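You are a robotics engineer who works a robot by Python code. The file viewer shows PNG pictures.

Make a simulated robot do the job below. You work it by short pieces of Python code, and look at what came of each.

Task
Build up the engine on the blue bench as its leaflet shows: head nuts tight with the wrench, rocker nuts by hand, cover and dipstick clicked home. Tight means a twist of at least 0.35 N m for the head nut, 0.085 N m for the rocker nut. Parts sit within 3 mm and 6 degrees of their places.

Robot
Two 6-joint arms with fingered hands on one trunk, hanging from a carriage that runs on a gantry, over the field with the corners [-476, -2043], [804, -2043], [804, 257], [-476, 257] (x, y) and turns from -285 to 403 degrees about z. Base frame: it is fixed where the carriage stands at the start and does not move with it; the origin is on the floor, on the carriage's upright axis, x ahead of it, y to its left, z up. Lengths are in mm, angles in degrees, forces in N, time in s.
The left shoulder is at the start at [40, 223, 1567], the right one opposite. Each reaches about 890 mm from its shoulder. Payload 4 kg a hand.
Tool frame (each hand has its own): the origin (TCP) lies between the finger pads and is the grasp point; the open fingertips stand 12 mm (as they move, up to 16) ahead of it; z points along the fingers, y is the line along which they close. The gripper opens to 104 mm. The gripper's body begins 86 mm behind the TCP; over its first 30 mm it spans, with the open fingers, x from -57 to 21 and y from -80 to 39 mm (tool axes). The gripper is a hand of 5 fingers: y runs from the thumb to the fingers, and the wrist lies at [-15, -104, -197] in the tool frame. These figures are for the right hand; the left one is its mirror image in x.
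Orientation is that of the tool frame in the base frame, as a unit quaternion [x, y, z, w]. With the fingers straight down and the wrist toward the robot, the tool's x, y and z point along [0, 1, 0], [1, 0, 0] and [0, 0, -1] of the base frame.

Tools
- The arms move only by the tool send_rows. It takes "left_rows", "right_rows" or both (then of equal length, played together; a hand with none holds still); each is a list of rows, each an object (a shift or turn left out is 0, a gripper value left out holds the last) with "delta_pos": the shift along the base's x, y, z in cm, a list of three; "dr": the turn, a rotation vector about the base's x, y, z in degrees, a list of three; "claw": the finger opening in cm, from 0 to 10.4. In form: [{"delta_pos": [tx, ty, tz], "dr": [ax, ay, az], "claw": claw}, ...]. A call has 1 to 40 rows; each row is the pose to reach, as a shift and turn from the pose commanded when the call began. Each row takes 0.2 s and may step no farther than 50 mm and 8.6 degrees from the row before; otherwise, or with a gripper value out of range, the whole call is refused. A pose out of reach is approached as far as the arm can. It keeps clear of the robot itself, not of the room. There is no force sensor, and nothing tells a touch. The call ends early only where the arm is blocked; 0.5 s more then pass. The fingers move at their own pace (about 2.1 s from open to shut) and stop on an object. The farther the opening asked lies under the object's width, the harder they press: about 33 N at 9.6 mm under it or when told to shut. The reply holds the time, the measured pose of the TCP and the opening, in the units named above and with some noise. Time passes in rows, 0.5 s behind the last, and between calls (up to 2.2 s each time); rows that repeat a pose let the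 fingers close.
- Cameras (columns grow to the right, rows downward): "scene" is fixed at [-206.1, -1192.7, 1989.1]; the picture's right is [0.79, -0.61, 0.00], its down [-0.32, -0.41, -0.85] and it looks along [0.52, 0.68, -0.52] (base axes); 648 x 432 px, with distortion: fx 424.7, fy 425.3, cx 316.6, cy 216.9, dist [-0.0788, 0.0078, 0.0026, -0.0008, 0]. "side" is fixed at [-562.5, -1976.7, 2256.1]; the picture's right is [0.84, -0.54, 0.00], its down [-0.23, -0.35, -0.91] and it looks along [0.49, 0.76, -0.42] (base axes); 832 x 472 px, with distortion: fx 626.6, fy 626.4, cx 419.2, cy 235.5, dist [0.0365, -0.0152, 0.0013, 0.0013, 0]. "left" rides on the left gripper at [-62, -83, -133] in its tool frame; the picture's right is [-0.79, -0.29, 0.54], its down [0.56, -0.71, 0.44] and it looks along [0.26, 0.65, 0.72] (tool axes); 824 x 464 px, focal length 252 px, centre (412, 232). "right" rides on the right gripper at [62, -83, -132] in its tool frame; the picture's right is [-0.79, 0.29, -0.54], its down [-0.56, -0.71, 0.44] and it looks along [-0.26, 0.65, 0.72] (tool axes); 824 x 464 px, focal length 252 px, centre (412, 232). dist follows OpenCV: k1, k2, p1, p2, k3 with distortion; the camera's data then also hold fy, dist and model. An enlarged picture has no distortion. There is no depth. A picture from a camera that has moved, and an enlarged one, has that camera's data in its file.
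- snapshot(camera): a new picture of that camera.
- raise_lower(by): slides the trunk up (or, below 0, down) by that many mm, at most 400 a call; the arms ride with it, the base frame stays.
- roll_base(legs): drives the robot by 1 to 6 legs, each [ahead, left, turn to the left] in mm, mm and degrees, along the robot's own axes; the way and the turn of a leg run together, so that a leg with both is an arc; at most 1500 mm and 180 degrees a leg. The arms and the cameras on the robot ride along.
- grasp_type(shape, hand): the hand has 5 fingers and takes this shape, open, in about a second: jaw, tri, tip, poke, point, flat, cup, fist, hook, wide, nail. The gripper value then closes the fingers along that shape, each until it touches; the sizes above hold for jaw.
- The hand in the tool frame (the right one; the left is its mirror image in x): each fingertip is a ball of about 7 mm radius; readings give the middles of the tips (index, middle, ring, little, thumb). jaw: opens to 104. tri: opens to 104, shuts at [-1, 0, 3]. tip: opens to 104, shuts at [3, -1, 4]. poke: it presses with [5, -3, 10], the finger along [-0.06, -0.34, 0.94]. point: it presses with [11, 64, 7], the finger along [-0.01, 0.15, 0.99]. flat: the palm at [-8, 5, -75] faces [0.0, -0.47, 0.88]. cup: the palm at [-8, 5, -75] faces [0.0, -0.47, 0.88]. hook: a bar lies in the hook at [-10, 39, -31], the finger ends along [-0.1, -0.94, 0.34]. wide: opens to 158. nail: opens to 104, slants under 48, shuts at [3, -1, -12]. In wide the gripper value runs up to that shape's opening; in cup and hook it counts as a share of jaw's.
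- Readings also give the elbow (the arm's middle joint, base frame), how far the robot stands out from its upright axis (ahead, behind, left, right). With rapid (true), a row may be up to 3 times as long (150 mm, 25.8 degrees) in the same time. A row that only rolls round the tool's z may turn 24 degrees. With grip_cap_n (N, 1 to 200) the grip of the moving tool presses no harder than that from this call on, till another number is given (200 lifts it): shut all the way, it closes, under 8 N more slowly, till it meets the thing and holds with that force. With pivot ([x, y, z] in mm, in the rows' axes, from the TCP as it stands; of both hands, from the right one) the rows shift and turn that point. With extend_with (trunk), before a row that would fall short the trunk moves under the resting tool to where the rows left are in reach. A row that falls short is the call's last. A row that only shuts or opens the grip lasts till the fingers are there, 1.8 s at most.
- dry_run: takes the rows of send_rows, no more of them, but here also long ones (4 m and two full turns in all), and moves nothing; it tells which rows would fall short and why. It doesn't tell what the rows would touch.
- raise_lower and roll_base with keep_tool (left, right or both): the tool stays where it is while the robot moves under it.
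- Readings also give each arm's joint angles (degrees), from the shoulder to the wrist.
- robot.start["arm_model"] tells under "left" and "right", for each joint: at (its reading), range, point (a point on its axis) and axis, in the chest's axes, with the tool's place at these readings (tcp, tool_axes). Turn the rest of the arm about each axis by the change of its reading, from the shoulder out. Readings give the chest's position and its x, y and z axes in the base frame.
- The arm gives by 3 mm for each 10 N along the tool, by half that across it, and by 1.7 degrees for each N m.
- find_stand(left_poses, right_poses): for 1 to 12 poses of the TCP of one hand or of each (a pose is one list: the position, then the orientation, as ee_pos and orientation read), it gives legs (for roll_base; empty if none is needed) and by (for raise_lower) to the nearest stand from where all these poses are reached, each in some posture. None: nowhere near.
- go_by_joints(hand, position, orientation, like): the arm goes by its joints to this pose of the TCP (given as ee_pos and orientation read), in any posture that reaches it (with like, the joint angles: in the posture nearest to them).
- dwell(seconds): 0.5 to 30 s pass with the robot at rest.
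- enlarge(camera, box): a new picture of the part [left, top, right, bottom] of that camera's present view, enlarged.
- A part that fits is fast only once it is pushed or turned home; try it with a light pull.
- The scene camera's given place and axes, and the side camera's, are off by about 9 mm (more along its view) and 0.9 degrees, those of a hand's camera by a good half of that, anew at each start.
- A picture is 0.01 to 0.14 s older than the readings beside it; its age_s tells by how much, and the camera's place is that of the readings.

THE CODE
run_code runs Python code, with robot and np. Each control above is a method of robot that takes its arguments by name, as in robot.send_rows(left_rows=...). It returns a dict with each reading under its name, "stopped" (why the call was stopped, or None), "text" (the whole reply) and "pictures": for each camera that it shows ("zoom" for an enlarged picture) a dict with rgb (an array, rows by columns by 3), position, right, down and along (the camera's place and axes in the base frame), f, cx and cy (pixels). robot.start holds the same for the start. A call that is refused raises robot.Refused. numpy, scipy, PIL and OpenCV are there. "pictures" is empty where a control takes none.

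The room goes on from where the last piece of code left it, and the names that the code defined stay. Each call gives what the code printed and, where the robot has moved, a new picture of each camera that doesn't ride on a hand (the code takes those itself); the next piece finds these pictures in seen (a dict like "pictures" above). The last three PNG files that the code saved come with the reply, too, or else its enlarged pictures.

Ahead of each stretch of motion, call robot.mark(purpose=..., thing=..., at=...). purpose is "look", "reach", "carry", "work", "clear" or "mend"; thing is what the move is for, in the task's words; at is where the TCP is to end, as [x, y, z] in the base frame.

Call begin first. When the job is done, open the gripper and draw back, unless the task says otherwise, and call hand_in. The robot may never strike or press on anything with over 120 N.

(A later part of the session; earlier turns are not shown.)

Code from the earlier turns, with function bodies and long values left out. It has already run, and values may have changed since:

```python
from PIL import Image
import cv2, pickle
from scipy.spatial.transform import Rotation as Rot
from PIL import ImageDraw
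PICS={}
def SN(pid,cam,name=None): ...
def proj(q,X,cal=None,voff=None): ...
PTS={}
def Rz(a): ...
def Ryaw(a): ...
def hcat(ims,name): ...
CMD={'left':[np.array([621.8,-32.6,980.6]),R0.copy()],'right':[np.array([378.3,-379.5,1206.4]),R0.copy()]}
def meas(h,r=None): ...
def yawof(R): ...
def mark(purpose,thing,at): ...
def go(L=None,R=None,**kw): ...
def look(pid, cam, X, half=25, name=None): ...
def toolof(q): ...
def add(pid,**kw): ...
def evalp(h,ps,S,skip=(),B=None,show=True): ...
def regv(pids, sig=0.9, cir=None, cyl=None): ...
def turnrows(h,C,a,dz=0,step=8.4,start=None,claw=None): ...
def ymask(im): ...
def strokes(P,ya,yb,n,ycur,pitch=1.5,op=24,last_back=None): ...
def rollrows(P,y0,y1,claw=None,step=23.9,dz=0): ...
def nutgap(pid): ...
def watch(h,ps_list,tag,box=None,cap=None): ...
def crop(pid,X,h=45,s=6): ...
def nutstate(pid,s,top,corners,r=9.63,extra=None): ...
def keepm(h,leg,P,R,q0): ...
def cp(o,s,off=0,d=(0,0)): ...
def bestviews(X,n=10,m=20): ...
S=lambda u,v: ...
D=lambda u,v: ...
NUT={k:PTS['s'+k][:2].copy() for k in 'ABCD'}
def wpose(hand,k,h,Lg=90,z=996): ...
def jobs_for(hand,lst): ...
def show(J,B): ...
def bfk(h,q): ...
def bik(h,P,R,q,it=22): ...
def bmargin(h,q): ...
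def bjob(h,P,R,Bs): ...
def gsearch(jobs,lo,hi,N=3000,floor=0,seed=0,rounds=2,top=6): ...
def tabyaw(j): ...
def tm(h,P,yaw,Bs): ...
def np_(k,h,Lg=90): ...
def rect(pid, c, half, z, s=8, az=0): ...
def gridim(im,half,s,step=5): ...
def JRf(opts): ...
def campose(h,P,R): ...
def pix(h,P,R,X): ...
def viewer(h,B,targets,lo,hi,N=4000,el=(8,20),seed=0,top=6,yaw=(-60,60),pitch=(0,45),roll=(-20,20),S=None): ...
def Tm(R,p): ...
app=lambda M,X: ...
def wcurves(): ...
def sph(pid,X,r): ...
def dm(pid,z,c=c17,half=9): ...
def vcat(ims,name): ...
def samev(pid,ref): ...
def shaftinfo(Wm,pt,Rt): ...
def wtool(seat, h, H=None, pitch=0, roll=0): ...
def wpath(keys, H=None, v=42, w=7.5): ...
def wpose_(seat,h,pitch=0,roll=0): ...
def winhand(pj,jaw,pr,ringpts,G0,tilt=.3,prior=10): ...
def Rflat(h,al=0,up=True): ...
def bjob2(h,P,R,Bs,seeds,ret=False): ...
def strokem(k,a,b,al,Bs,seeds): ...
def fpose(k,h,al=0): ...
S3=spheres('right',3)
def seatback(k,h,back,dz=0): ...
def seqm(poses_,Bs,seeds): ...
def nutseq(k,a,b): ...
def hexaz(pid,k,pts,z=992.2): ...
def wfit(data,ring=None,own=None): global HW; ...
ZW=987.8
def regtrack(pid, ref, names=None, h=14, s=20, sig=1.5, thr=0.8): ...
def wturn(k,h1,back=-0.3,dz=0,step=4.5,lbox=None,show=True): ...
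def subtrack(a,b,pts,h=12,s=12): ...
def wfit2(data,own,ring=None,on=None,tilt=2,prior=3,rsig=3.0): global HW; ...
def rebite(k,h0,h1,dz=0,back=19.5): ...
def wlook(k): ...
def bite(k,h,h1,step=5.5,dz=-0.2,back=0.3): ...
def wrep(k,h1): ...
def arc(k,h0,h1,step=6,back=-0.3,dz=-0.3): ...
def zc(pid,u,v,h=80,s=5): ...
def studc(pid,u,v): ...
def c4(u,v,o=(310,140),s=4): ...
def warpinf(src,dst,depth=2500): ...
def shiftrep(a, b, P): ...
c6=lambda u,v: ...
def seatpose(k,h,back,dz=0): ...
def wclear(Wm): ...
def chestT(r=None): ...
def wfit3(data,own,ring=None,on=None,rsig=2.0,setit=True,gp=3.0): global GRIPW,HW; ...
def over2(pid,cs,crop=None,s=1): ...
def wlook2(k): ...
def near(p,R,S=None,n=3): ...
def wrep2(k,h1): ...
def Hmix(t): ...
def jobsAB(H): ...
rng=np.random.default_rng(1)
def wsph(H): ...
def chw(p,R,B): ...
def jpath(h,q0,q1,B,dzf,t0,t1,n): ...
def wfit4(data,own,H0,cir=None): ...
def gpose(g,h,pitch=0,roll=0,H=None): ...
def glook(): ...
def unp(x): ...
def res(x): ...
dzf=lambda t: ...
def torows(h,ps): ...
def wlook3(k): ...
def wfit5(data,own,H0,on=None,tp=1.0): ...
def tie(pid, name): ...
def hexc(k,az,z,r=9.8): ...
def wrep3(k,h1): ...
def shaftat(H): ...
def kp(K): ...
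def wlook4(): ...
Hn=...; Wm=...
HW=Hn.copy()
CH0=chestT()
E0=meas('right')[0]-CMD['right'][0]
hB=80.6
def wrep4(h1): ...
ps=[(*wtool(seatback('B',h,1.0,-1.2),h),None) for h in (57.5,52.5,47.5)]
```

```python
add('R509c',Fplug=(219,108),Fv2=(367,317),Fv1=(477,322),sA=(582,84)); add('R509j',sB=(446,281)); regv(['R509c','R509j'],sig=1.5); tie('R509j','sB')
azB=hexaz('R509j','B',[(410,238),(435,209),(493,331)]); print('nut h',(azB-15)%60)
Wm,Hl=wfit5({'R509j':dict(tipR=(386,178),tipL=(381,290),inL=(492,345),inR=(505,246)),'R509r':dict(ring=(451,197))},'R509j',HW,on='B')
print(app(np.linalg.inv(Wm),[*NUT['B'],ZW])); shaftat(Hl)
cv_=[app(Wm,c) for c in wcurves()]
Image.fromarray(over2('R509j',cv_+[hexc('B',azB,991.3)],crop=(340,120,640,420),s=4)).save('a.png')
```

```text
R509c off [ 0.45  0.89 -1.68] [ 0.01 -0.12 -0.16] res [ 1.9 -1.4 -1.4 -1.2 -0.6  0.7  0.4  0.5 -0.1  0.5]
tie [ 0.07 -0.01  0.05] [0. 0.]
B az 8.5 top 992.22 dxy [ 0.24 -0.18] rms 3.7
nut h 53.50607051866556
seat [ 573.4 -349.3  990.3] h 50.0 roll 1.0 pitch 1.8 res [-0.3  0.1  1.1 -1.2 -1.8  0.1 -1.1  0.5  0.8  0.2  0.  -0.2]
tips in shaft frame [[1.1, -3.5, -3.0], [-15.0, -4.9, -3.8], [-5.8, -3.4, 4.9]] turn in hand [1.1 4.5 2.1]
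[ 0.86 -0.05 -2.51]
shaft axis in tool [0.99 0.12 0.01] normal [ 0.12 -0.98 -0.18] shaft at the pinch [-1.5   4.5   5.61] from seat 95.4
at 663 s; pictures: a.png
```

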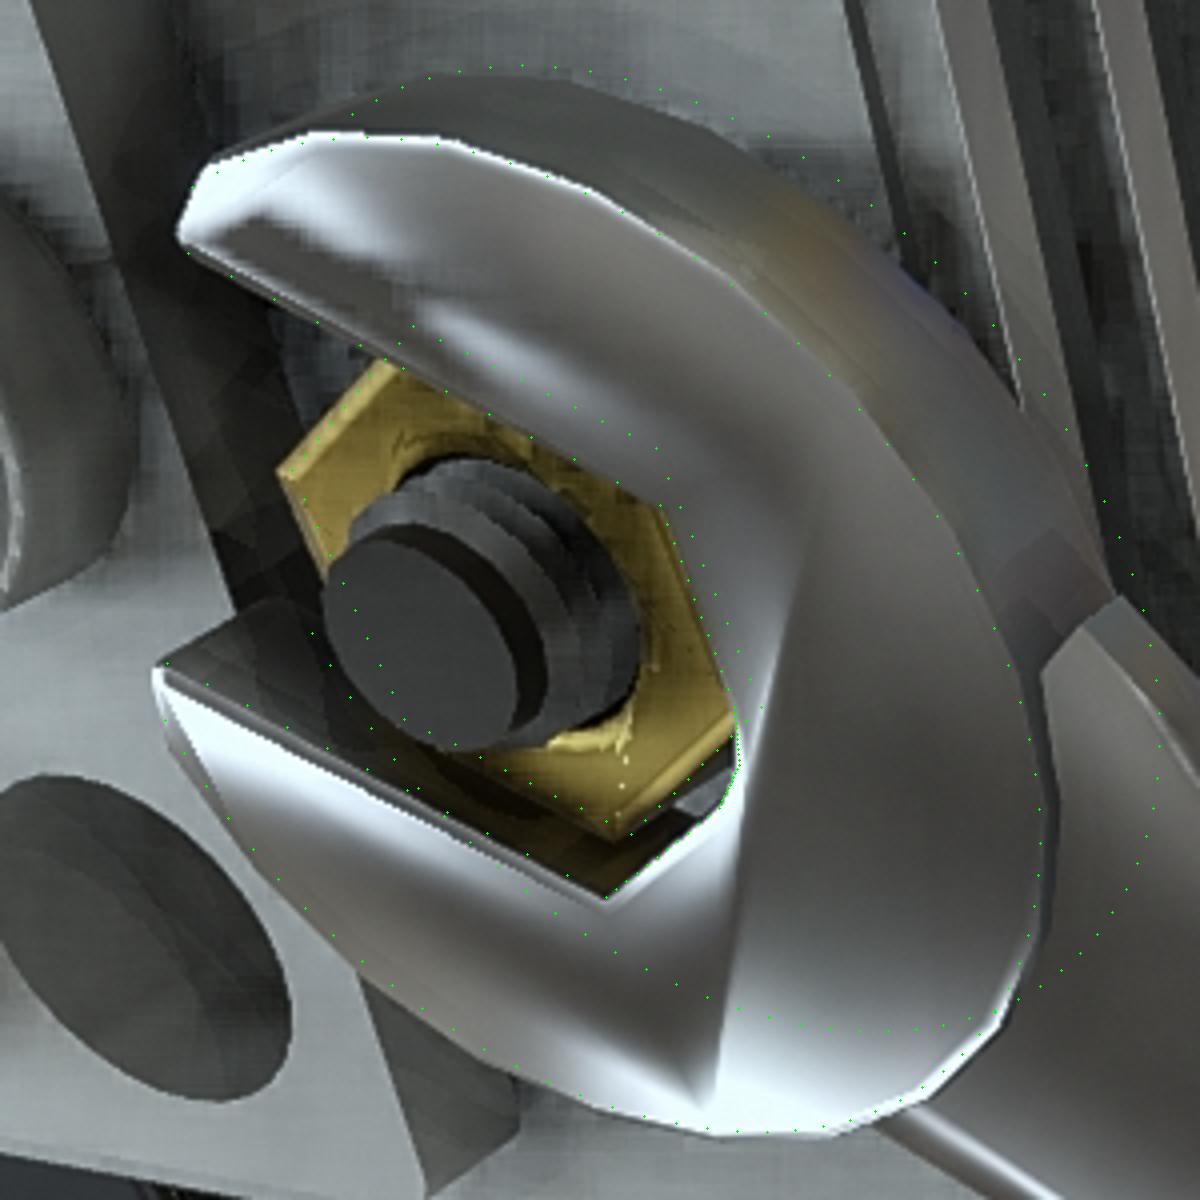

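```python
def pitched(k,h,b,dz,pc):
    K=wpose_(seatback(k,h,b,dz),h); gp=app(K,np.array([-92.,24.6,0])); K2=wpose_([0,0,0],h,pitch=pc); K2[:3,3]=gp-K2[:3,:3]@np.array([-92.,24.6,0]); return kp(K2)
ps=[pitched('B',h,1.0,-1.2,pc) for h,pc in ((44.5,-1.5),(41,-2.5),(37.5,-3))]
evalp('right',ps,np.r_[S3,wsph(HW)[5:]],show=False); go(None,ps,cap=20); wrep4(37.5)
```

```text
min margin 18.5 max step 4 min clear 36.9
right t 664.2 pos [ 641.6 -282.9  991.6] yaw 162.5 err [-3.17  4.29 -0.79] [ 0.32  0.44 -0.02] gap 2.2 q [20, 24, 0, 45, -13, -92, -63]
h 37.5 err radial/lag/up [ 0.4  6.4 -1.9] carriage part [ 0.2  2.7 -2. ] rot [ 0.32  0.44 -0.02]
pics 510 t 664.2 [[5.1, 8.0, 2.8], [-9.8, 8.2, 3.5], [0.2, 0.5, 1.4]] 2.2
at 664 s; pictures: scene, side, a.png
```

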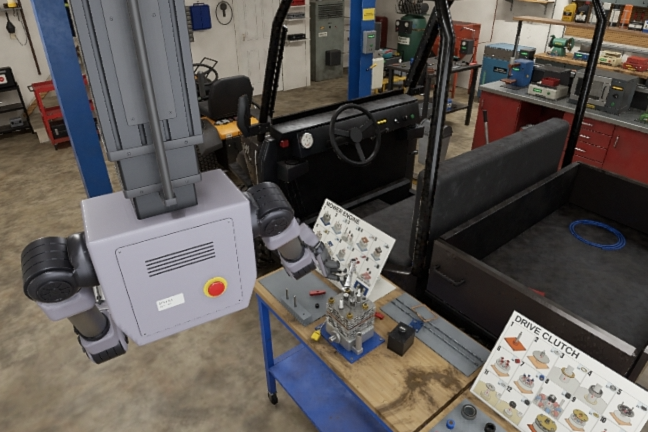

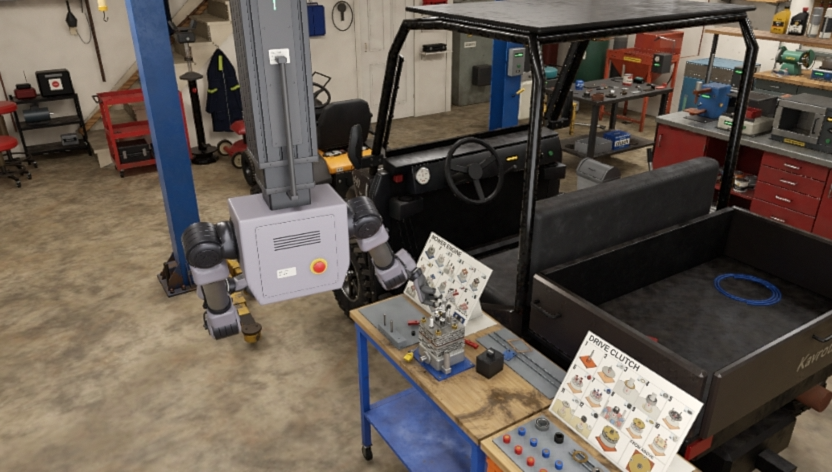

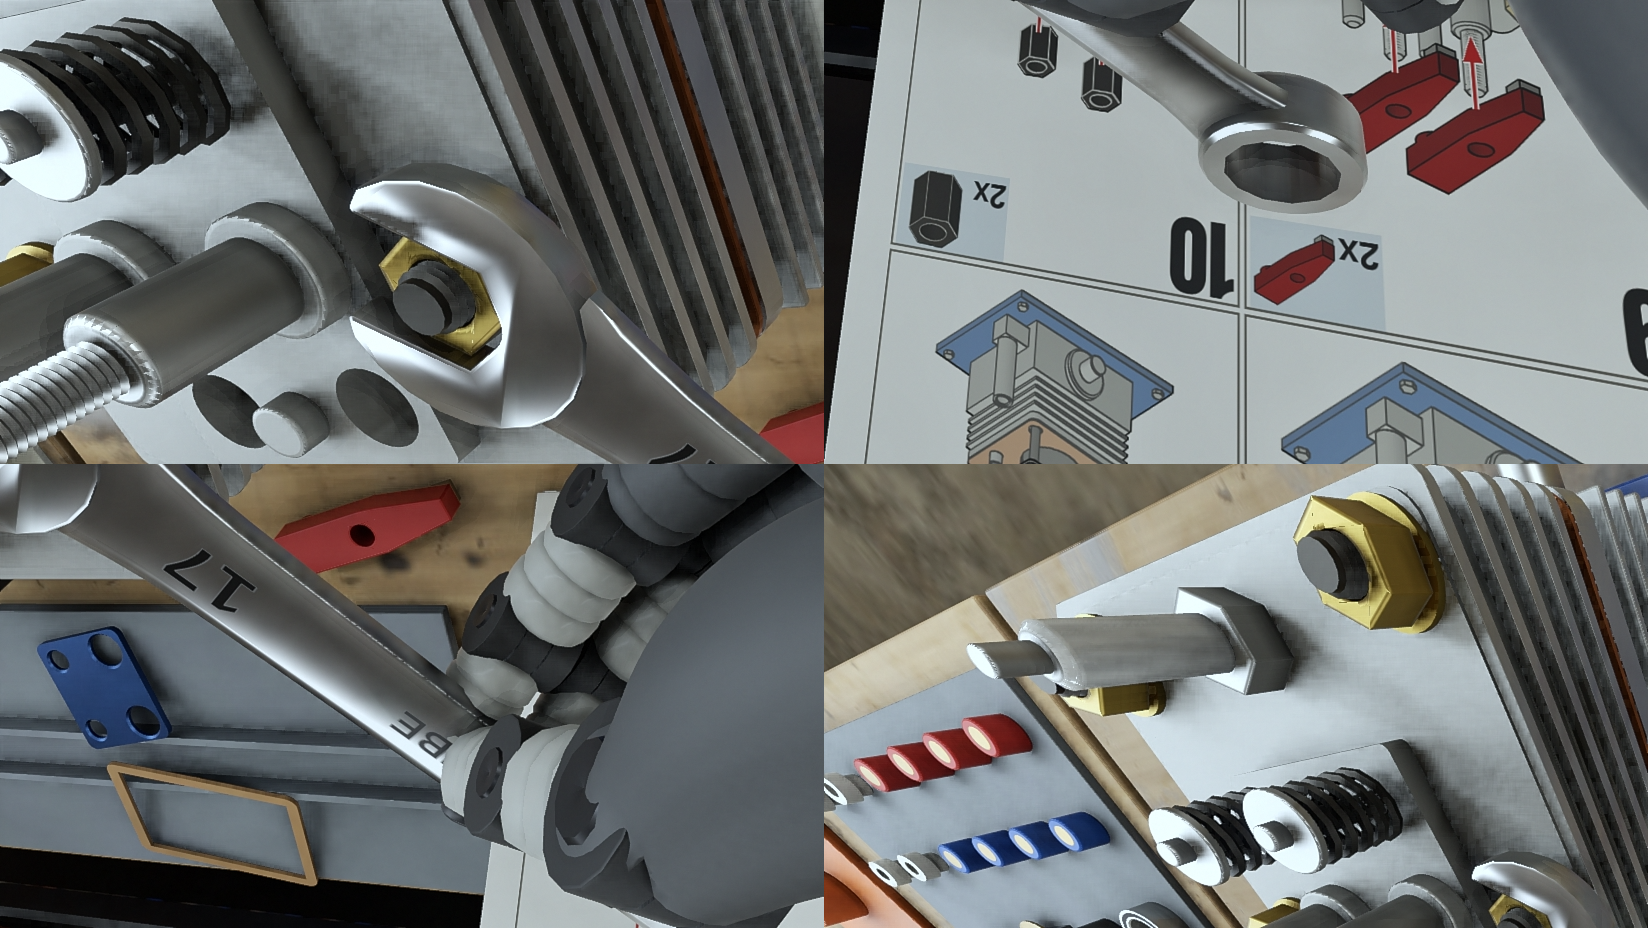

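```python
ps=[pitched('B',h,1.0,-1.2,-3) for h in (35.5,33.5)]
evalp('right',ps,np.r_[S3,wsph(HW)[5:]],show=False); go(None,ps); wrep4(33.5)
```

```text
min margin 19.1 max step 3 min clear 30.3
right t 665.0 pos [ 645.5 -288.1  992.4] yaw 158.9 err [-3.49  4.25  0.01] [ 0.24  0.49 -0.31] gap 2.3 q [23, 25, 0, 39, -12, -92, -61]
h 33.5 err radial/lag/up [-0.3  6.6 -1.1] carriage part [-0.   2.8 -2.1] rot [ 0.24  0.49 -0.31]
pics 511 t 665.0 [[5.1, 8.0, 2.8], [-9.8, 8.2, 3.5], [0.2, 0.5, 1.4]] 2.3
at 665 s; pictures: scene, side, a.png
```

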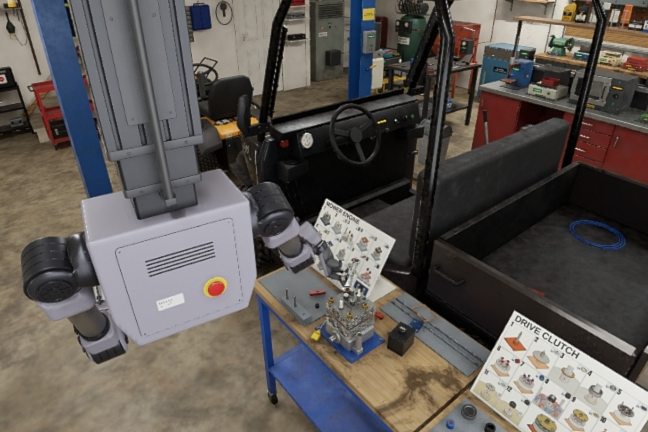

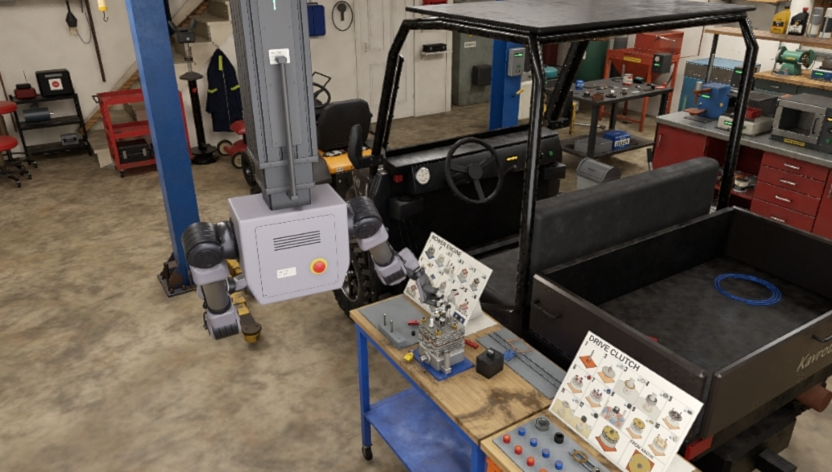

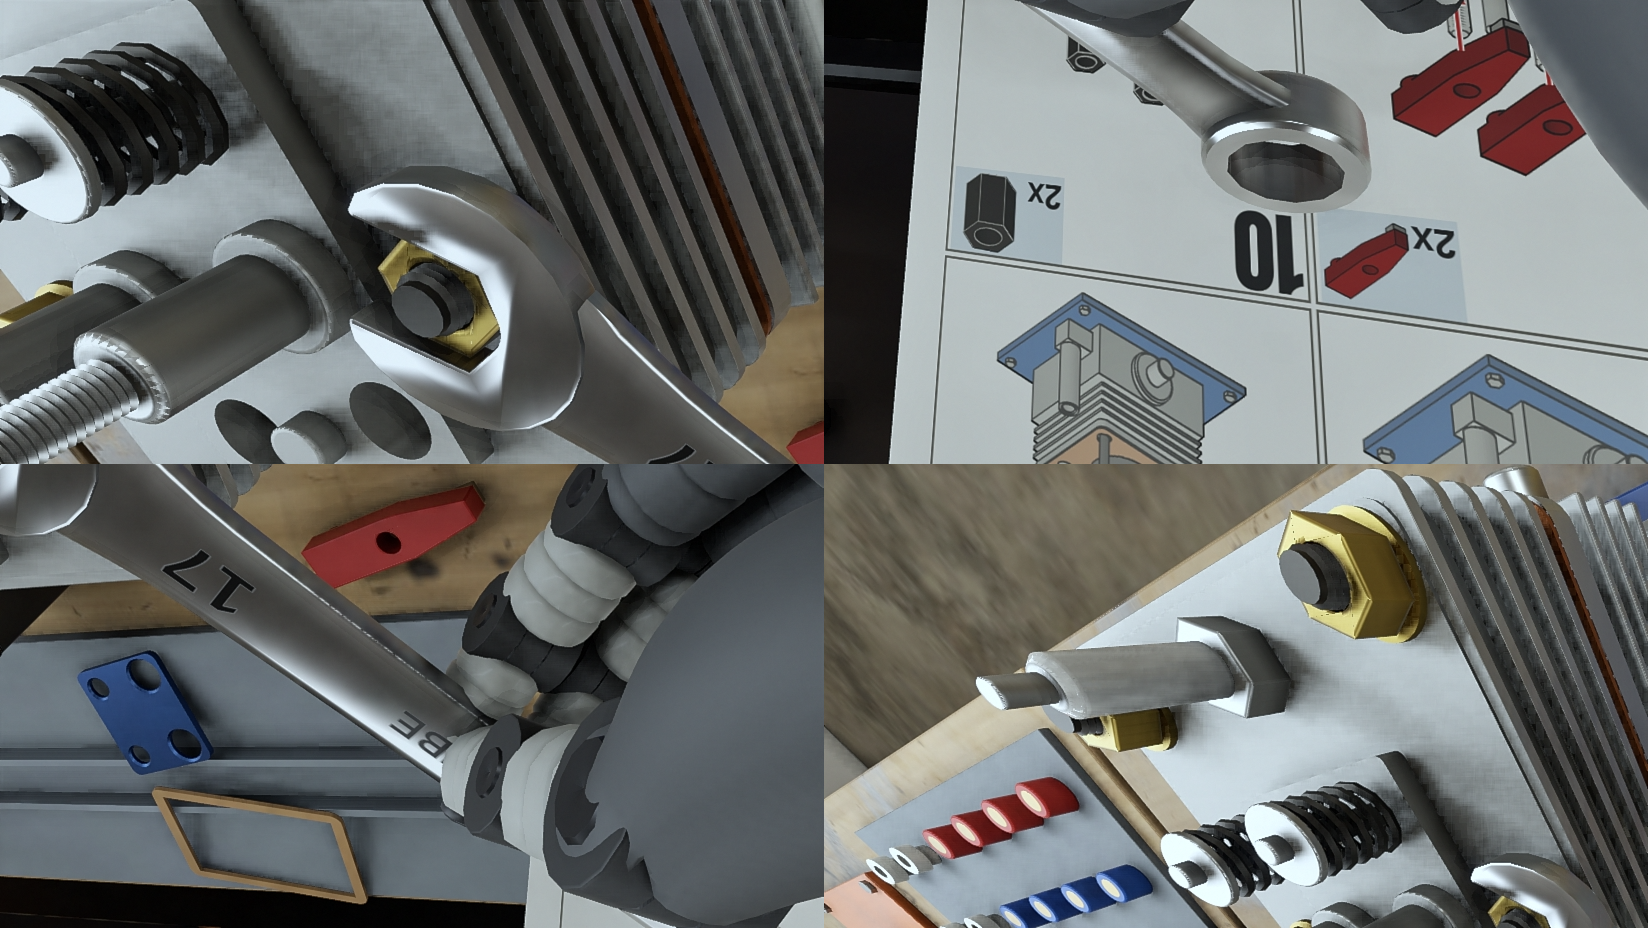

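```python
add('R511c',Fplug=(166,228),Fv2=(357,408),Fv1=(445,391),sA=(479,113)); add('R511j',sB=(417,311)); regv(['R511c','R511j'],sig=1.5)
Wm,Hl=wfit5({'R511j':dict(tipR=(350,212),tipL=(352,323),inL=(470,374),inR=(478,275)),'R511r':dict(ring=(462,171))},'R511j',Hl,on='B'); print(app(np.linalg.inv(Wm),[*NUT['B'],ZW])); shaftat(Hl)
look('R511g','right',(770,-525,833),half=32); look('R511k','right',(847,-503,833),half=50); look('R511K','right',(696.5,-384.8,830),half=32); SN('R511f','right')
vcat([np.hstack([PICS['R511g']['rgb'],PICS['R511k']['rgb']]),np.hstack([PICS['R511K']['rgb'],PICS['R511f']['rgb']])],'a.png')
```

```text
R511c off [ 0.02 -0.14 -0.27] [-0.01 -0.02 -0.  ] res [ 1.7 -2.4 -0.9  2.5 -2.4 -5.4 -0.9  3.2  1.7  0.1]
seat [ 573.7 -349.3  990.6] h 37.1 roll 0.7 pitch 2.4 res [-0.7  0.4  0.6 -1.4 -1.4  0.  -0.8  0.4  0.9  0.2 -0.1 -0.2]
tips in shaft frame [[0.3, -3.4, -3.0], [-14.6, -2.7, -4.3], [-5.1, -3.4, 4.3]] turn in hand [0.3 1.3 3.3]
[ 0.97 -0.06 -2.8 ]
shaft axis in tool [1.   0.06 0.02] normal [ 0.07 -0.98 -0.18] shaft at the pinch [-1.5   4.02  5.52] from seat 94.9
at 665 s; pictures: a.png
```

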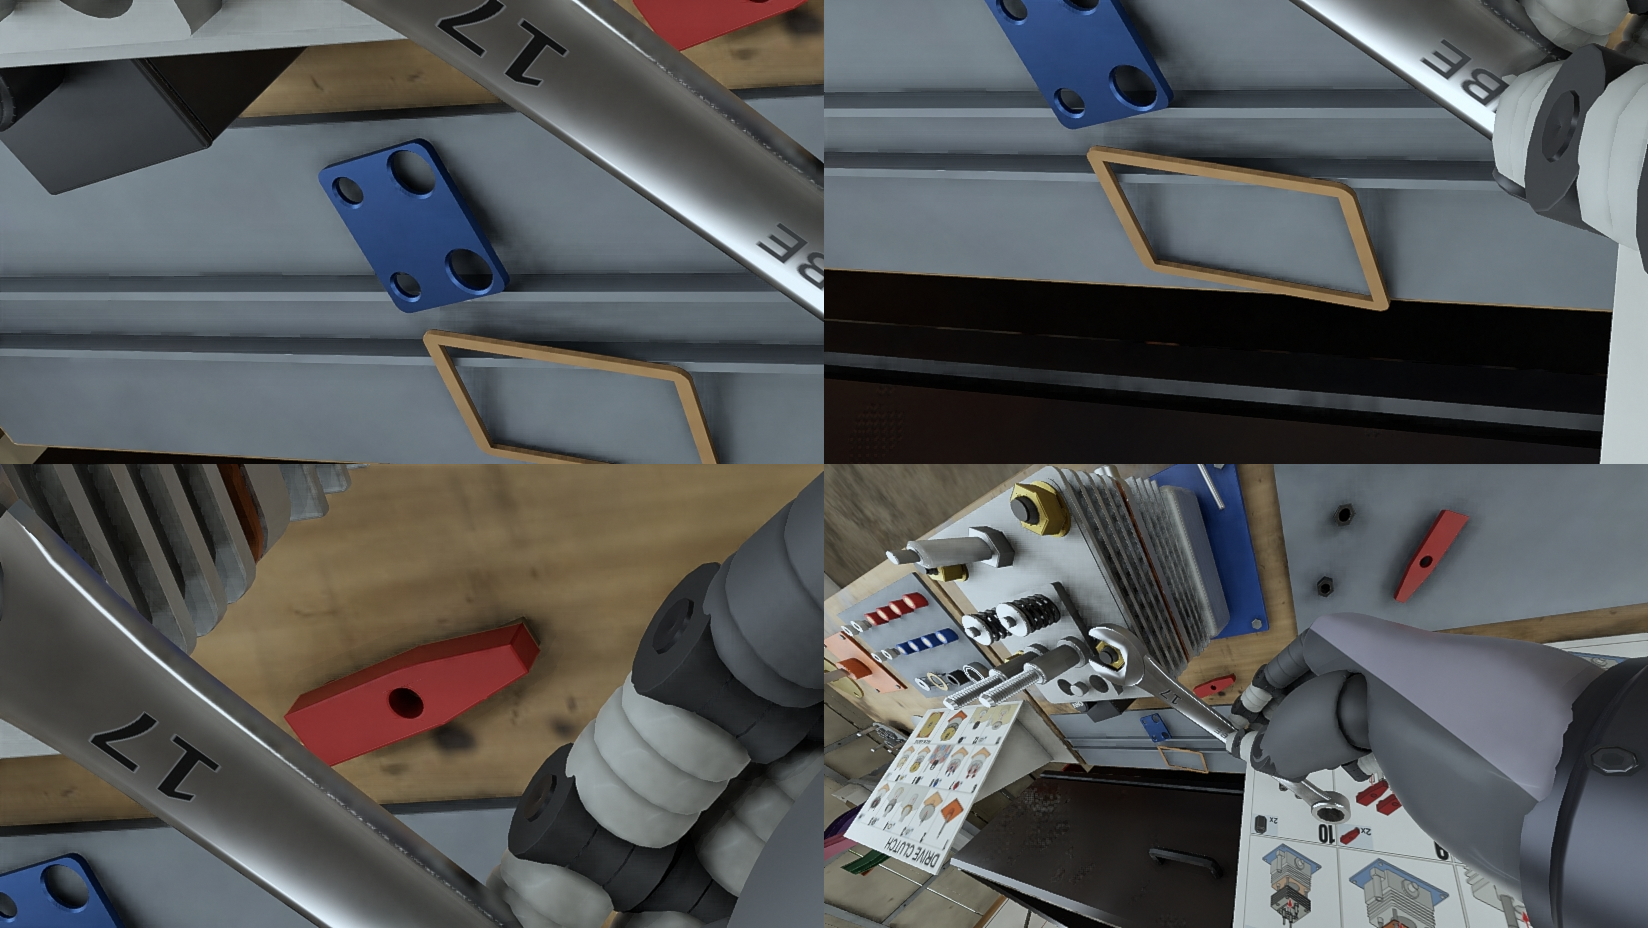

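```python
print([c for c in bestviews([770,-525,833],n=14)])
def rect3(pid,P,R,half,s=8):
    n=int(2*half*s); g=(np.arange(n)+.5)/s-half; U,V=np.meshgrid(g,-g); X=np.stack([U,V,0*U],-1)@R.T+P
    uv=proj(pid,X).astype(np.float32)-.5; return cv2.remap(PICS[pid]['rgb'],uv[...,0],uv[...,1],cv2.INTER_CUBIC)
g1,g2,g3,g4=[PTS['gp%d'%i] for i in (1,2,3,4)]; print(g1,g2,g3,g4)
ex=(g2+g3-g1-g4)/2; ey=(g4+g3-g1-g2)/2; print(np.linalg.norm(ex),np.linalg.norm(ey)); ey/=np.linalg.norm(ey); ex-=ey*(ex@ey); ex/=np.linalg.norm(ex); RGP=np.c_[ex,ey,np.cross(ex,ey)]; PGP=(g1+g4)/2; print(RGP,PGP)
ims=[np.array(gridim(rect3(k,PGP+ex*12,RGP,35,8),35,8)) for k in ('R511g','L301','L284')]; hcat(ims,'a.png')
```

```text
[(4.31, 'R42', [30.0, 329.0], 'az 112 el 79'), (4.09, 'L301', [501.0, 309.0], 'az -19 el 47'), (3.98, 'L284', [428.0, 312.0], 'az -14 el 43'), (3.4, 'R511g', [412.0, 234.0], 'az -52 el 35'), (3.4, 'R511k', [252.0, 50.0], 'az -52 el 35'), (3.05, 'R506j', [34.0, 128.0], 'az -38 el 35'), (2.77, 'R507j', [201.0, 163.0], 'az -40 el 34'), (2.64, 'L54', [575.0, 289.0], 'az -60 el 24'), (2.64, 'L57', [577.0, 289.0], 'az -60 el 24'), (2.63, 'L58', [575.0, 290.0], 'az -60 el 24'), (2.62, 'L53', [573.0, 286.0], 'az -60 el 24'), (2.62, 'L55', [574.0, 287.0], 'az -60 el 24'), (2.62, 'L480', [194.0, 442.0], 'az -38 el 31'), (2.62, 'L481', [196.0, 442.0], 'az -38 el 31')]
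[ 750.68 -516.64  829.89] [ 755.47 -541.68  831.53] [ 788.47 -534.54  836.84] [ 783.49 -509.27  835.52]
25.66213964461556 34.139201191336056
[[ 0.21  0.96 -0.17]
 [-0.98  0.21  0.03]
 [ 0.06  0.16  0.99]] [ 767.09 -512.96  832.71]
at 665 s; pictures: a.png
```

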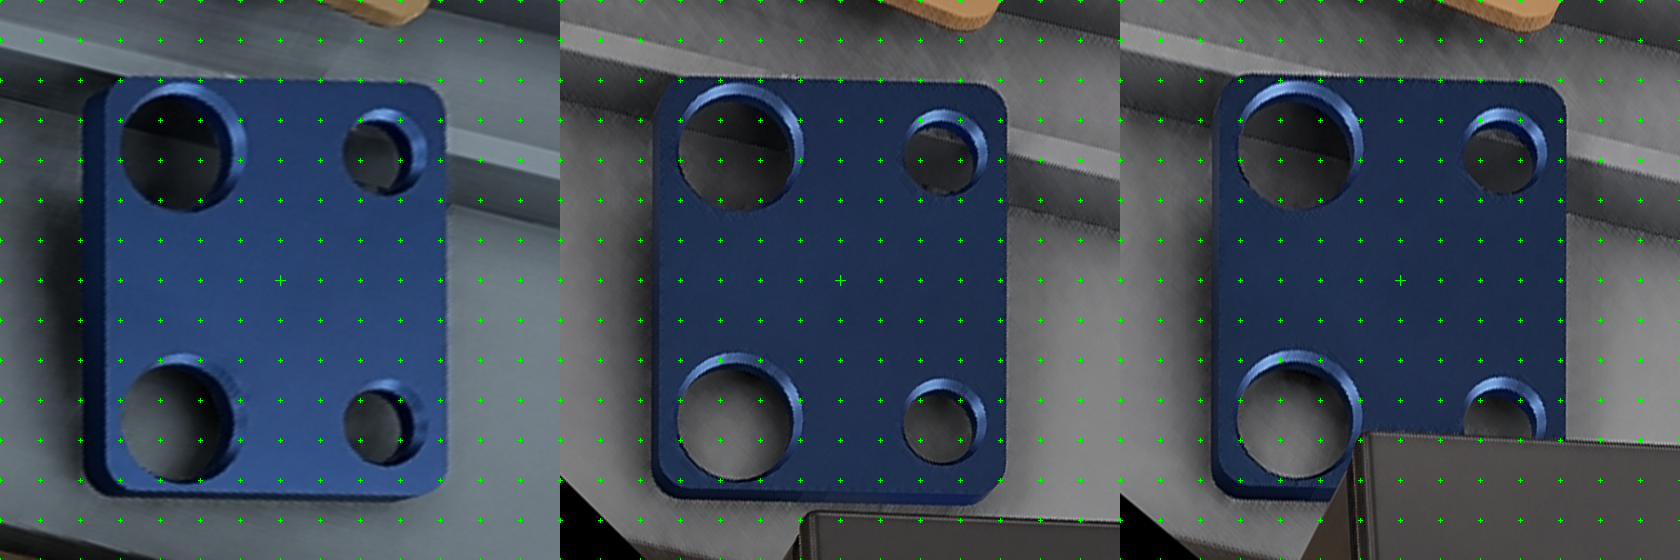

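```python
ks=[k for k in PICS if k[0] in 'RL' and k[1:].rstrip('abcdefghijklmnopqrstuvwxyzK').isdigit()]
sel=[k for k in ks if PICS[k]['tp'][2]<880 and PICS[k]['tp'][0]>700]
print([(k,np.round(PICS[k]['tp']).tolist()) for k in sel])
def sheet(keys,name,w=330,cols=5):
    ims=[]
    for k in keys:
        I=Image.fromarray(PICS[k]['rgb']).resize((w,int(w*464/824))); ImageDraw.Draw(I).text((4,4),k,fill=(0,255,0)); ims.append(np.array(I))
    while len(ims)%cols: ims.append(ims[0]*0)
    Image.fromarray(np.vstack([np.hstack(ims[i:i+cols]) for i in range(0,len(ims),cols)])).save(name)
i0=ks.index(sel[0]); i1=ks.index(sel[-1]); print(ks[i0:i0+60]); sheet(ks[i0:i0+50],'a.png')
```

```text
[('R35', [867.0, -604.0, 862.0]), ('R36', [867.0, -604.0, 862.0]), ('R37', [868.0, -600.0, 860.0]), ('R38', [868.0, -601.0, 839.0]), ('R39', [867.0, -601.0, 844.0]), ('R40', [867.0, -601.0, 844.0]), ('R41', [868.0, -615.0, 840.0]), ('R42', [866.0, -616.0, 867.0]), ('R43', [867.0, -615.0, 869.0]), ('R44', [862.0, -608.0, 826.0]), ('R45', [859.0, -608.0, 837.0]), ('R434', [701.0, -705.0, 830.0]), ('R435', [710.0, -707.0, 854.0]), ('R436', [710.0, -707.0, 854.0]), ('R437', [711.0, -705.0, 836.0]), ('R438', [711.0, -705.0, 836.0]), ('R439', [711.0, -705.0, 836.0]), ('R440', [711.0, -705.0, 833.0]), ('R441', [711.0, -705.0, 833.0]), ('R442', [711.0, -705.0, 833.0]), ('R443', [711.0, -705.0, 833.0]), ('R444', [709.0, -708.0, 848.0]), ('R445', [709.0, -708.0, 848.0]), ('R446', [709.0, -708.0, 848.0]), ('R447', [709.0, -708.0, 848.0]), ('R448', [709.0, -708.0, 847.0]), ('R449', [709.0, -708.0, 847.0]), ('R450', [709.0, -708.0, 847.0]), ('R451', [708.0, -708.0, 865.0]), ('R452', [708.0, -708.0, 865.0])]
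['R35', 'R36', 'L52', 'L53', 'L54', 'R37', 'L55', 'R38', 'L56', 'R39', 'R40', 'L57', 'R41', 'L58', 'R42', 'L59', 'R43', 'L60', 'L61', 'R44', 'L62', 'R45', 'R46', 'R47', 'L63', 'R48', 'L64', 'R49', 'R50', 'L65', 'R51', 'L66', 'L200', 'R200', 'R201', 'R202', 'R203', 'R204', 'R205', 'R206', 'R207', 'R208', 'R209', 'R210', 'L210', 'R211', 'R212', 'R213', 'R214', 'R215', 'R216', 'R217', 'R218', 'R219', 'R220', 'R221', 'R222', 'R223', 'R224', 'R225']
at 665 s; pictures: a.png
```

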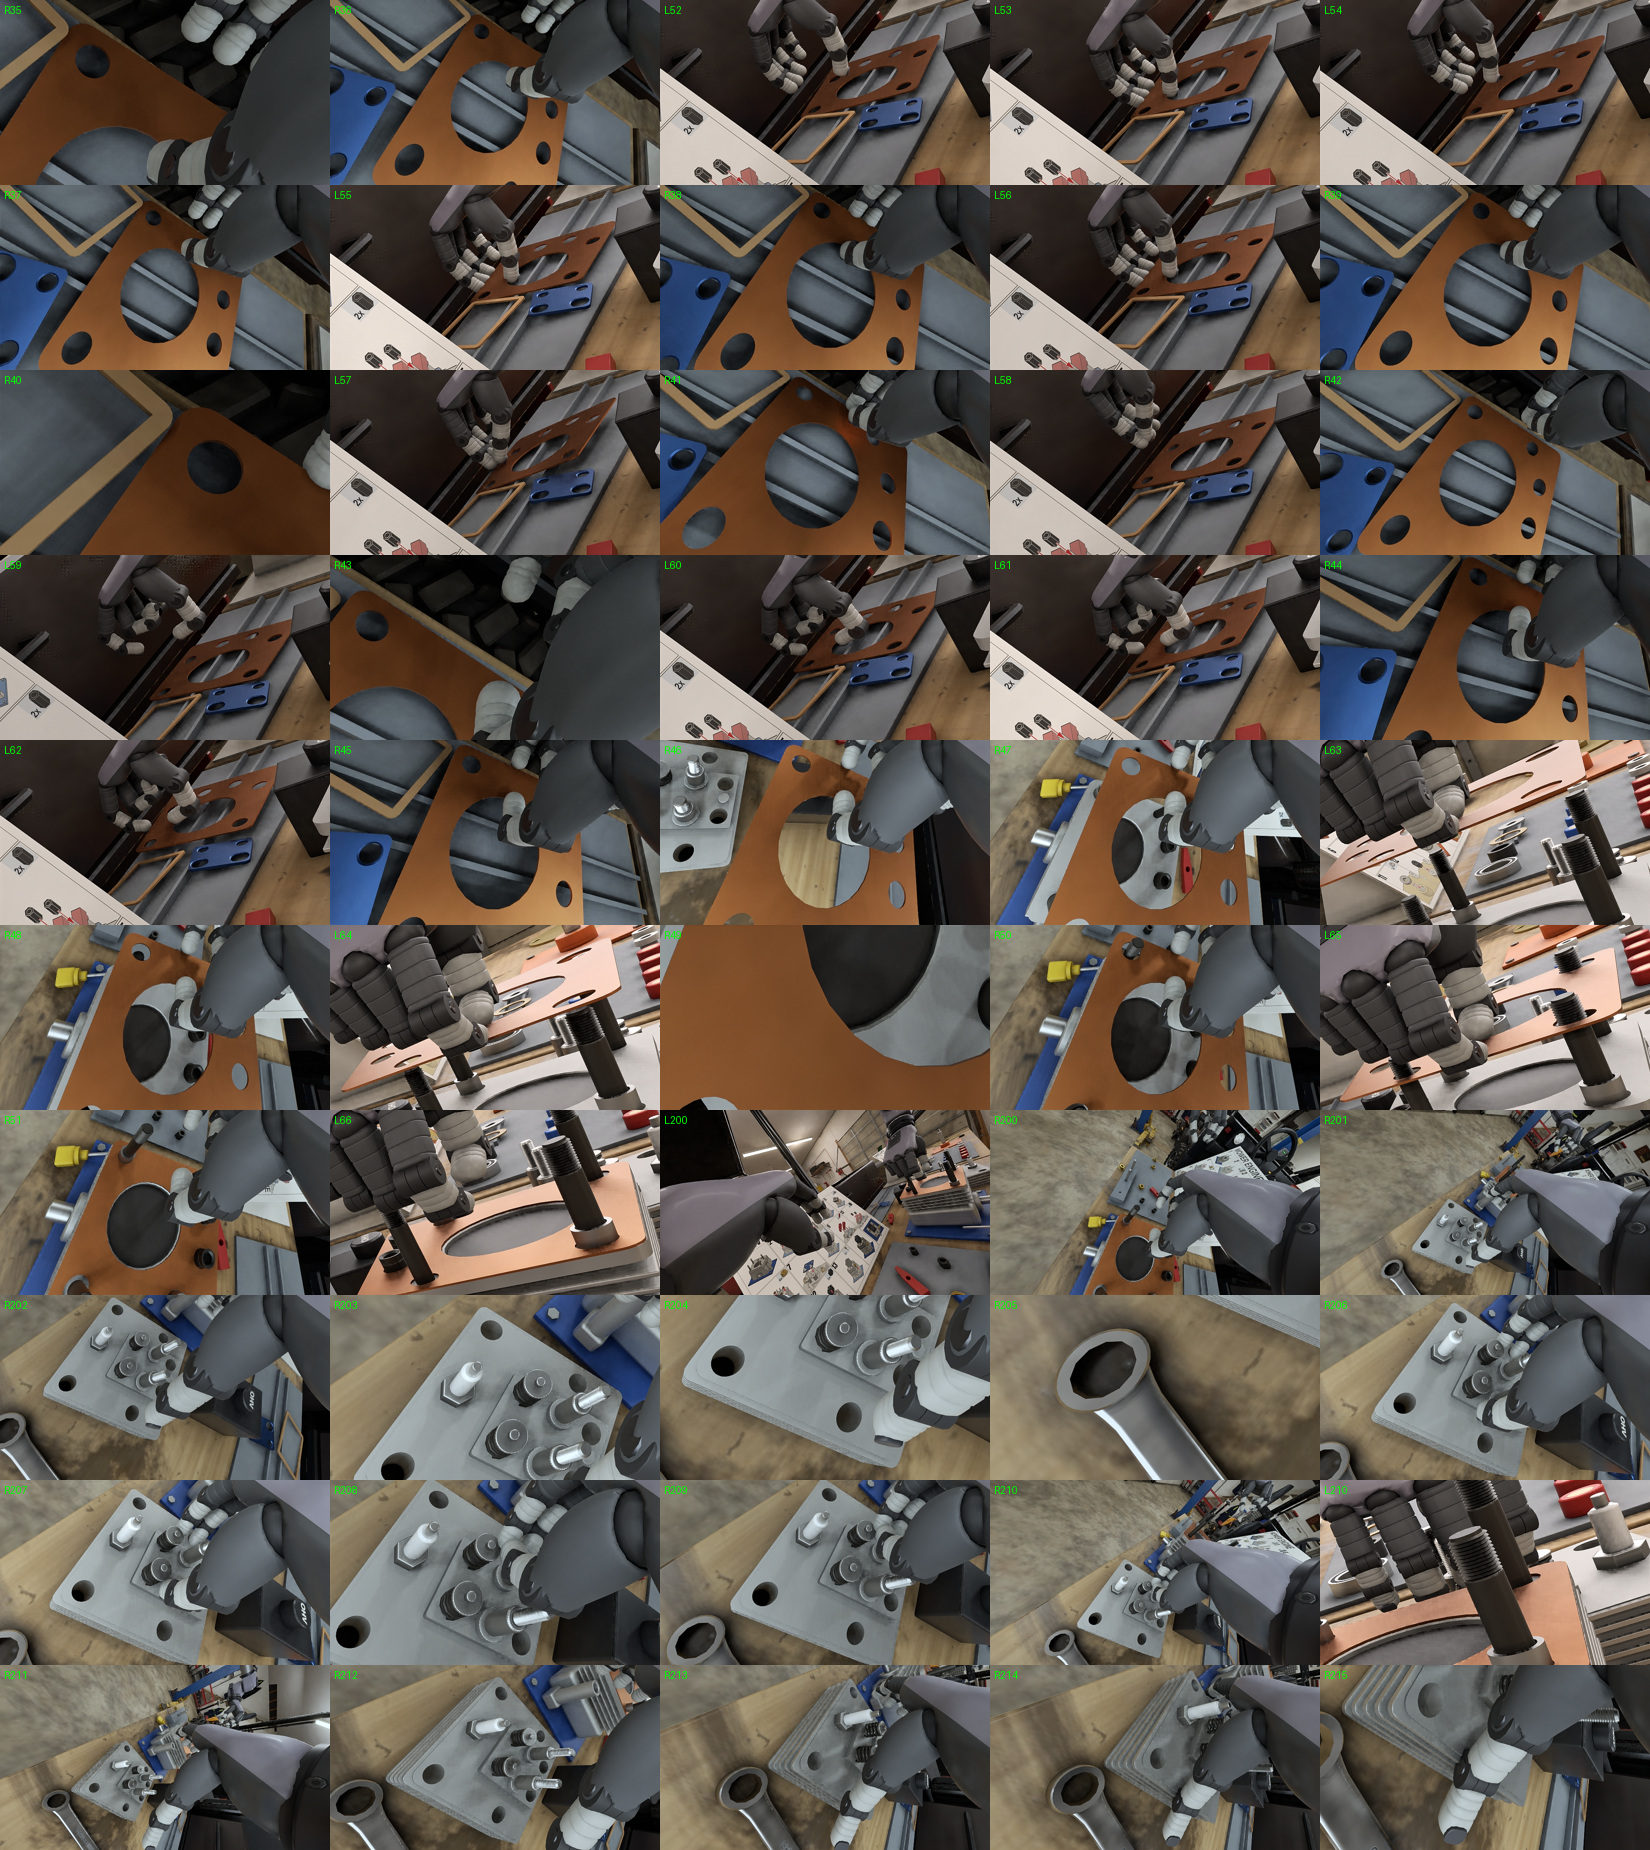

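```python
vcat([np.hstack([PICS['L59']['rgb'],PICS['L62']['rgb']]),np.hstack([PICS['L64']['rgb'],PICS['L66']['rgb']]),np.hstack([PICS['R44']['rgb'],PICS['R43']['rgb']])],'a.png')
for k in ('R42','R43','R44','R45','R48','R51'): p,R=toolof(k); print(k,p.round(0),round(yawof(R)),R[:,2].round(2))
```

```text
R42 [ 866. -616.  867.] 0 [ 0. -0. -1.]
R43 [ 866. -615.  869.] 0 [ 0.  0. -1.]
R44 [ 861. -609.  827.] -8 [ 0.  0. -1.]
R45 [ 860. -608.  837.] -8 [ 0.  0. -1.]
R48 [ 541. -346.  997.] 81 [-0.09  0.02 -1.  ]
R51 [ 542. -348.  979.] 81 [-0.08  0.02 -1.  ]
at 665 s; pictures: a.png
```

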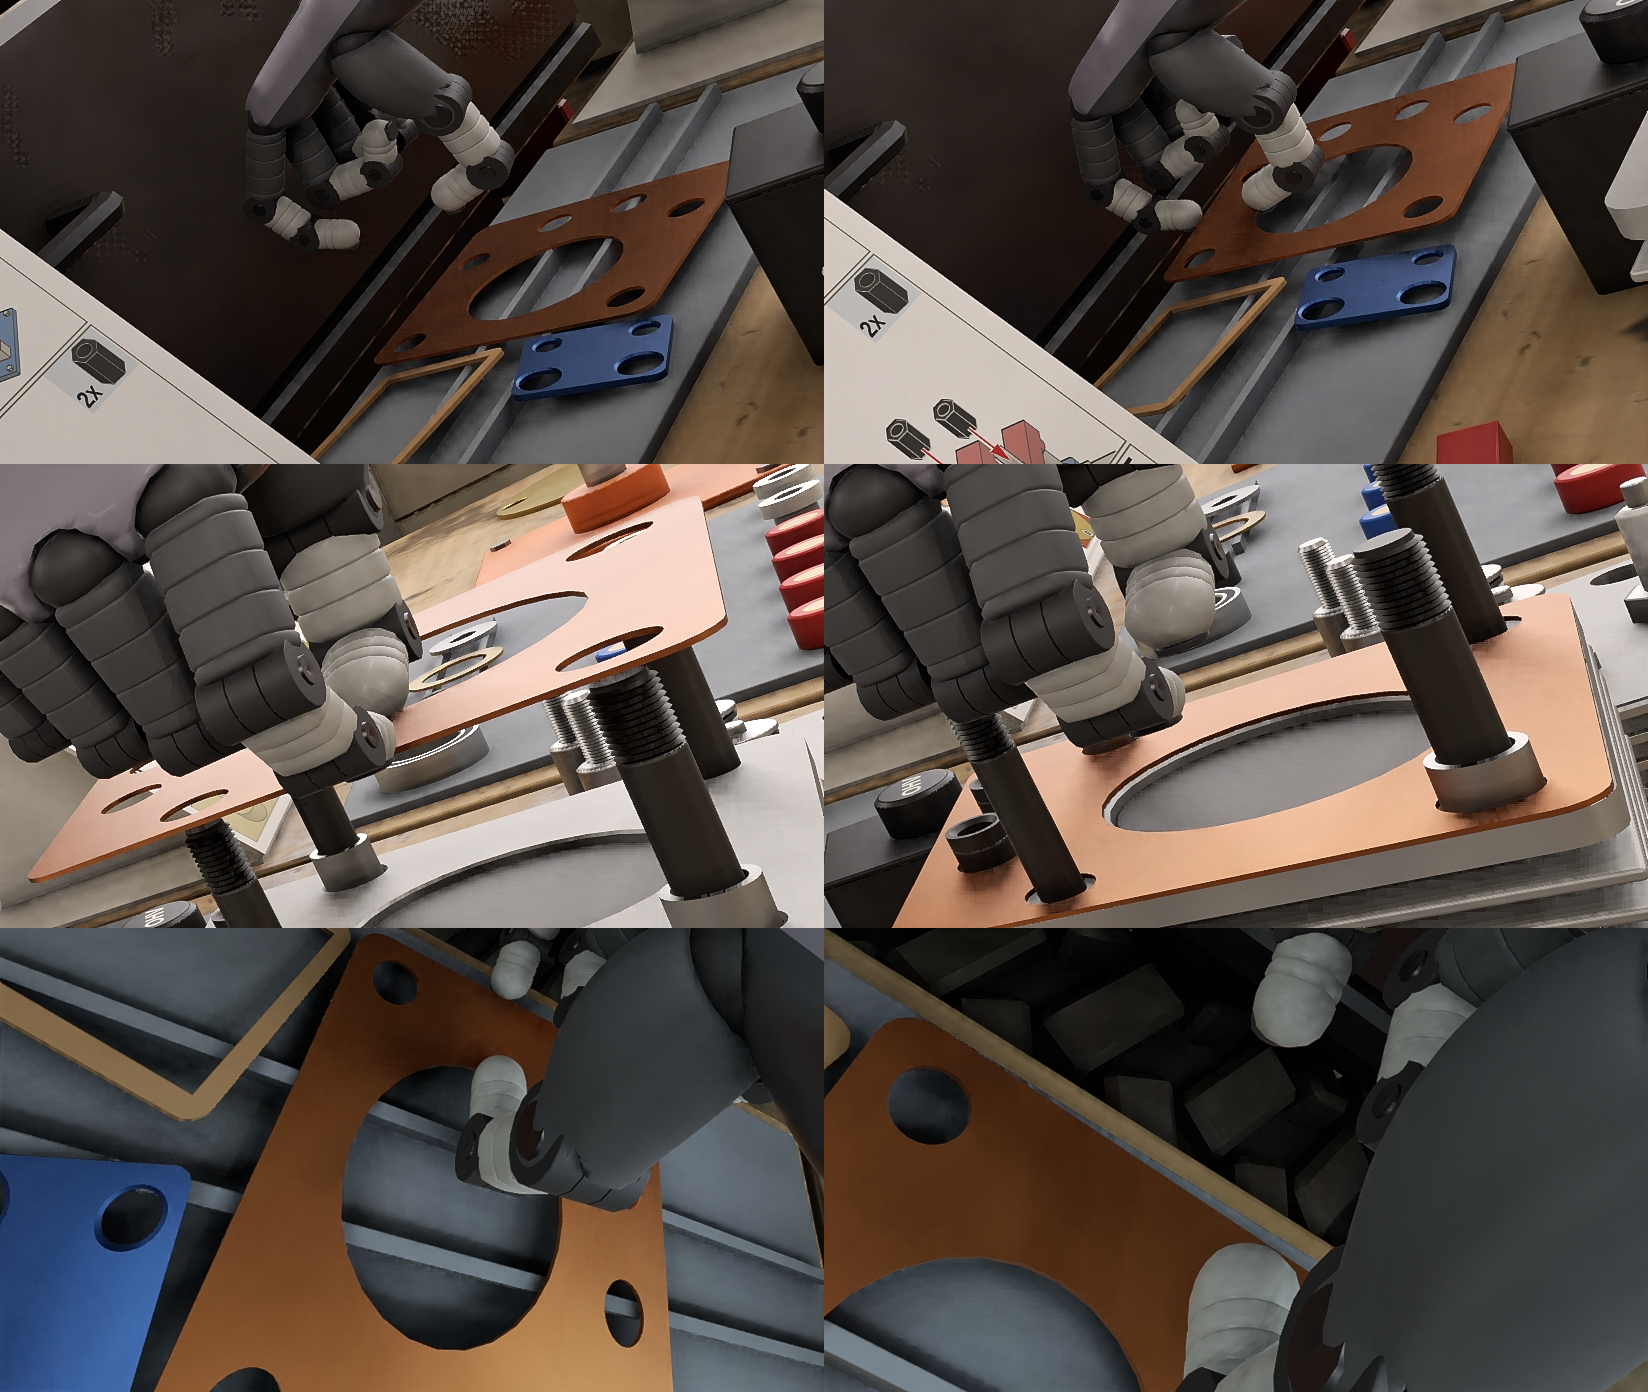

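```python
HWb=Hl.copy()
def putpose(th,H,dz=0):
    # wrench at its old place, leaning by th about its long axis, lower edge on the bench
    K=wpose_([0,0,0],170.5,roll=th); c=np.array([560.5,-723.3,0]); gp=np.array([-92.,24.6,0])
    K[:3,3]=c+np.array([0.165,0.986,0])*17*(1-np.cos(np.radians(th)))-K[:3,:3]@gp
    cs=wcurves(); a=app(K,np.r_[cs[0],cs[0]-[0,0,7]])[:,2].min(); b=app(K,np.r_[cs[4],cs[4]-[0,0,11.4]])[:,2].min()
    K[2,3]+=820.4+dz-min(a,b); M=K@np.linalg.inv(H); return M[:3,3],M[:3,:3],K,(a-b)
for th in (55,-55):
    p,R,K,d=putpose(th,HWb); print(th,p.round(0),R[:,2].round(2),round(yawof(R)),round(d,1))
Pb=putpose(-55,HWb) if putpose(-55,HWb)[1][2,2]<putpose(55,HWb)[1][2,2] else putpose(55,HWb)
Rpick=np.c_[RGP[:,1],RGP[:,0],-RGP[:,2]]; Ppick=PGP+RGP@np.array([11.5,-15.5,-7.3]); print(Ppick,yawof(Rpick))
Pplace=np.array([579.3,-413,1003.]); Rplace=Ryaw(0)
lo=np.array([-100,-700,-50,1400.]); hi=np.array([330,-50,90,1625.]); Bs=lo+(hi-lo)*rng.random((6000,4))
seeds=[[0,20,0,80,0,-55,100],[0,20,0,80,0,-55,-150],[0,20,0,80,60,-55,90],[0,20,0,80,-60,-55,-120]]
ma,Qa=bjob2('right',Pb[0],Pb[1],Bs,seeds,True); mb=bjob('right',Ppick,Rpick,Bs); mc=np.minimum(bjob('right',Pplace,Rplace,Bs),bjob('right',Pplace+[0,0,55],Rplace,Bs))
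for nm,m in (('put',ma),('put+pick',np.minimum(ma,mb)),('pick+place',np.minimum(mb,mc)),('all',np.minimum(ma,np.minimum(mb,mc)))):
    print(nm); [print('  ',Bs[j].round(0),ma[j].round(0),mb[j].round(0),mc[j].round(0),Qa[j].round(0)) for j in np.argsort(-m)[:6]]
```

```text
55 [ 562. -723.  837.] [0.14 0.7  0.7 ] 75 -2.5
-55 [ 563. -715.  845.] [ 0.09  0.41 -0.91] -95 -2.5
[ 755.74 -527.67  823.72] -78.12837303590065
put
   [  83. -281.    7. 1501.] 35.0 -99.0 -6.0 [ 13.  20.   0.  54.   8. -67.  97.]
   [ 264. -107.  -20. 1432.] 35.0 8.0 -6.0 [ 19.  20.   0.  59.   8. -73.  70.]
   [  -4. -359.   13. 1453.] 34.0 -99.0 -4.0 [ 19.  18.   0.  56.   5. -76. 102.]
   [  84. -310.    9. 1464.] 34.0 -99.0 -99.0 [  6.  21.   0.  70.   8. -77. 101.]
   [   2. -554.   42. 1544.] 34.0 -99.0 6.0 [ -3.  21.   0.  63.  12. -69. 133.]
   [ 115. -226.   -2. 1437.] 34.0 -99.0 -99.0 [ 15.  20.   0.  63.   7. -77.  88.]
put+pick
   [ 266. -203.   24. 1556.] 25.0 24.0 9.0 [-35.  35.   0.  68.  29. -39. 116.]
   [ 272. -174.   19. 1537.] 22.0 24.0 5.0 [-34.  39.   0.  69.  33. -42. 111.]
   [ 255. -174.   29. 1551.] 22.0 29.0 1.0 [-40.  38.   0.  62.  39. -32. 114.]
   [ 228. -130.    7. 1493.] 22.0 22.0 3.0 [-12.  40.   0.  65.  32. -57.  93.]
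   [ 307. -173.   25. 1559.] 22.0 25.0 0.0 [-40.  35.   0.  64.  33. -32. 114.]
   [ 259. -130.    8. 1509.] 22.0 23.0 3.0 [-17.  40.   0.  65.  33. -52.  95.]
pick+place
   [  79. -466.   51. 1482.] 9.0 15.0 15.0 [-46.  41.   0.  97.  28. -59. 159.]
   [  52. -533.   55. 1442.] -1.0 15.0 14.0 [-47.  47.   0. 105.  32. -66. 169.]
   [  37. -440.   44. 1421.] 10.0 18.0 13.0 [-44.  55.   0. 102.  39. -64. 158.]
   [  59. -522.   55. 1440.] -3.0 23.0 13.0 [-51.  49.   0. 106.  32. -63. 171.]
   [  58. -500.   59. 1470.] -2.0 19.0 13.0 [-53.  46.   0.  99.  32. -55. 170.]
   [ 161. -360.   57. 1558.] 10.0 21.0 13.0 [-52.  28.   0.  74.  25. -34. 153.]
all
   [ 203. -261.   29. 1554.] 25.0 11.0 11.0 [-33.  34.   0.  71.  26. -45. 123.]
   [  95. -385.   54. 1518.] 12.0 16.0 11.0 [-50.  39.   0.  83.  32. -44. 154.]
   [  68. -370.   34. 1429.] 15.0 20.0 10.0 [-34.  49.   0.  97.  35. -68. 142.]
   [  81. -351.   34. 1451.] 17.0 18.0 10.0 [-35.  47.   0.  93.  33. -64. 139.]
   [ 161. -360.   57. 1558.] 10.0 21.0 13.0 [-52.  28.   0.  74.  25. -34. 153.]
   [  37. -440.   44. 1421.] 10.0 18.0 13.0 [-44.  55.   0. 102.  39. -64. 158.]
at 665 s; pictures: none, as the robot has not moved
```

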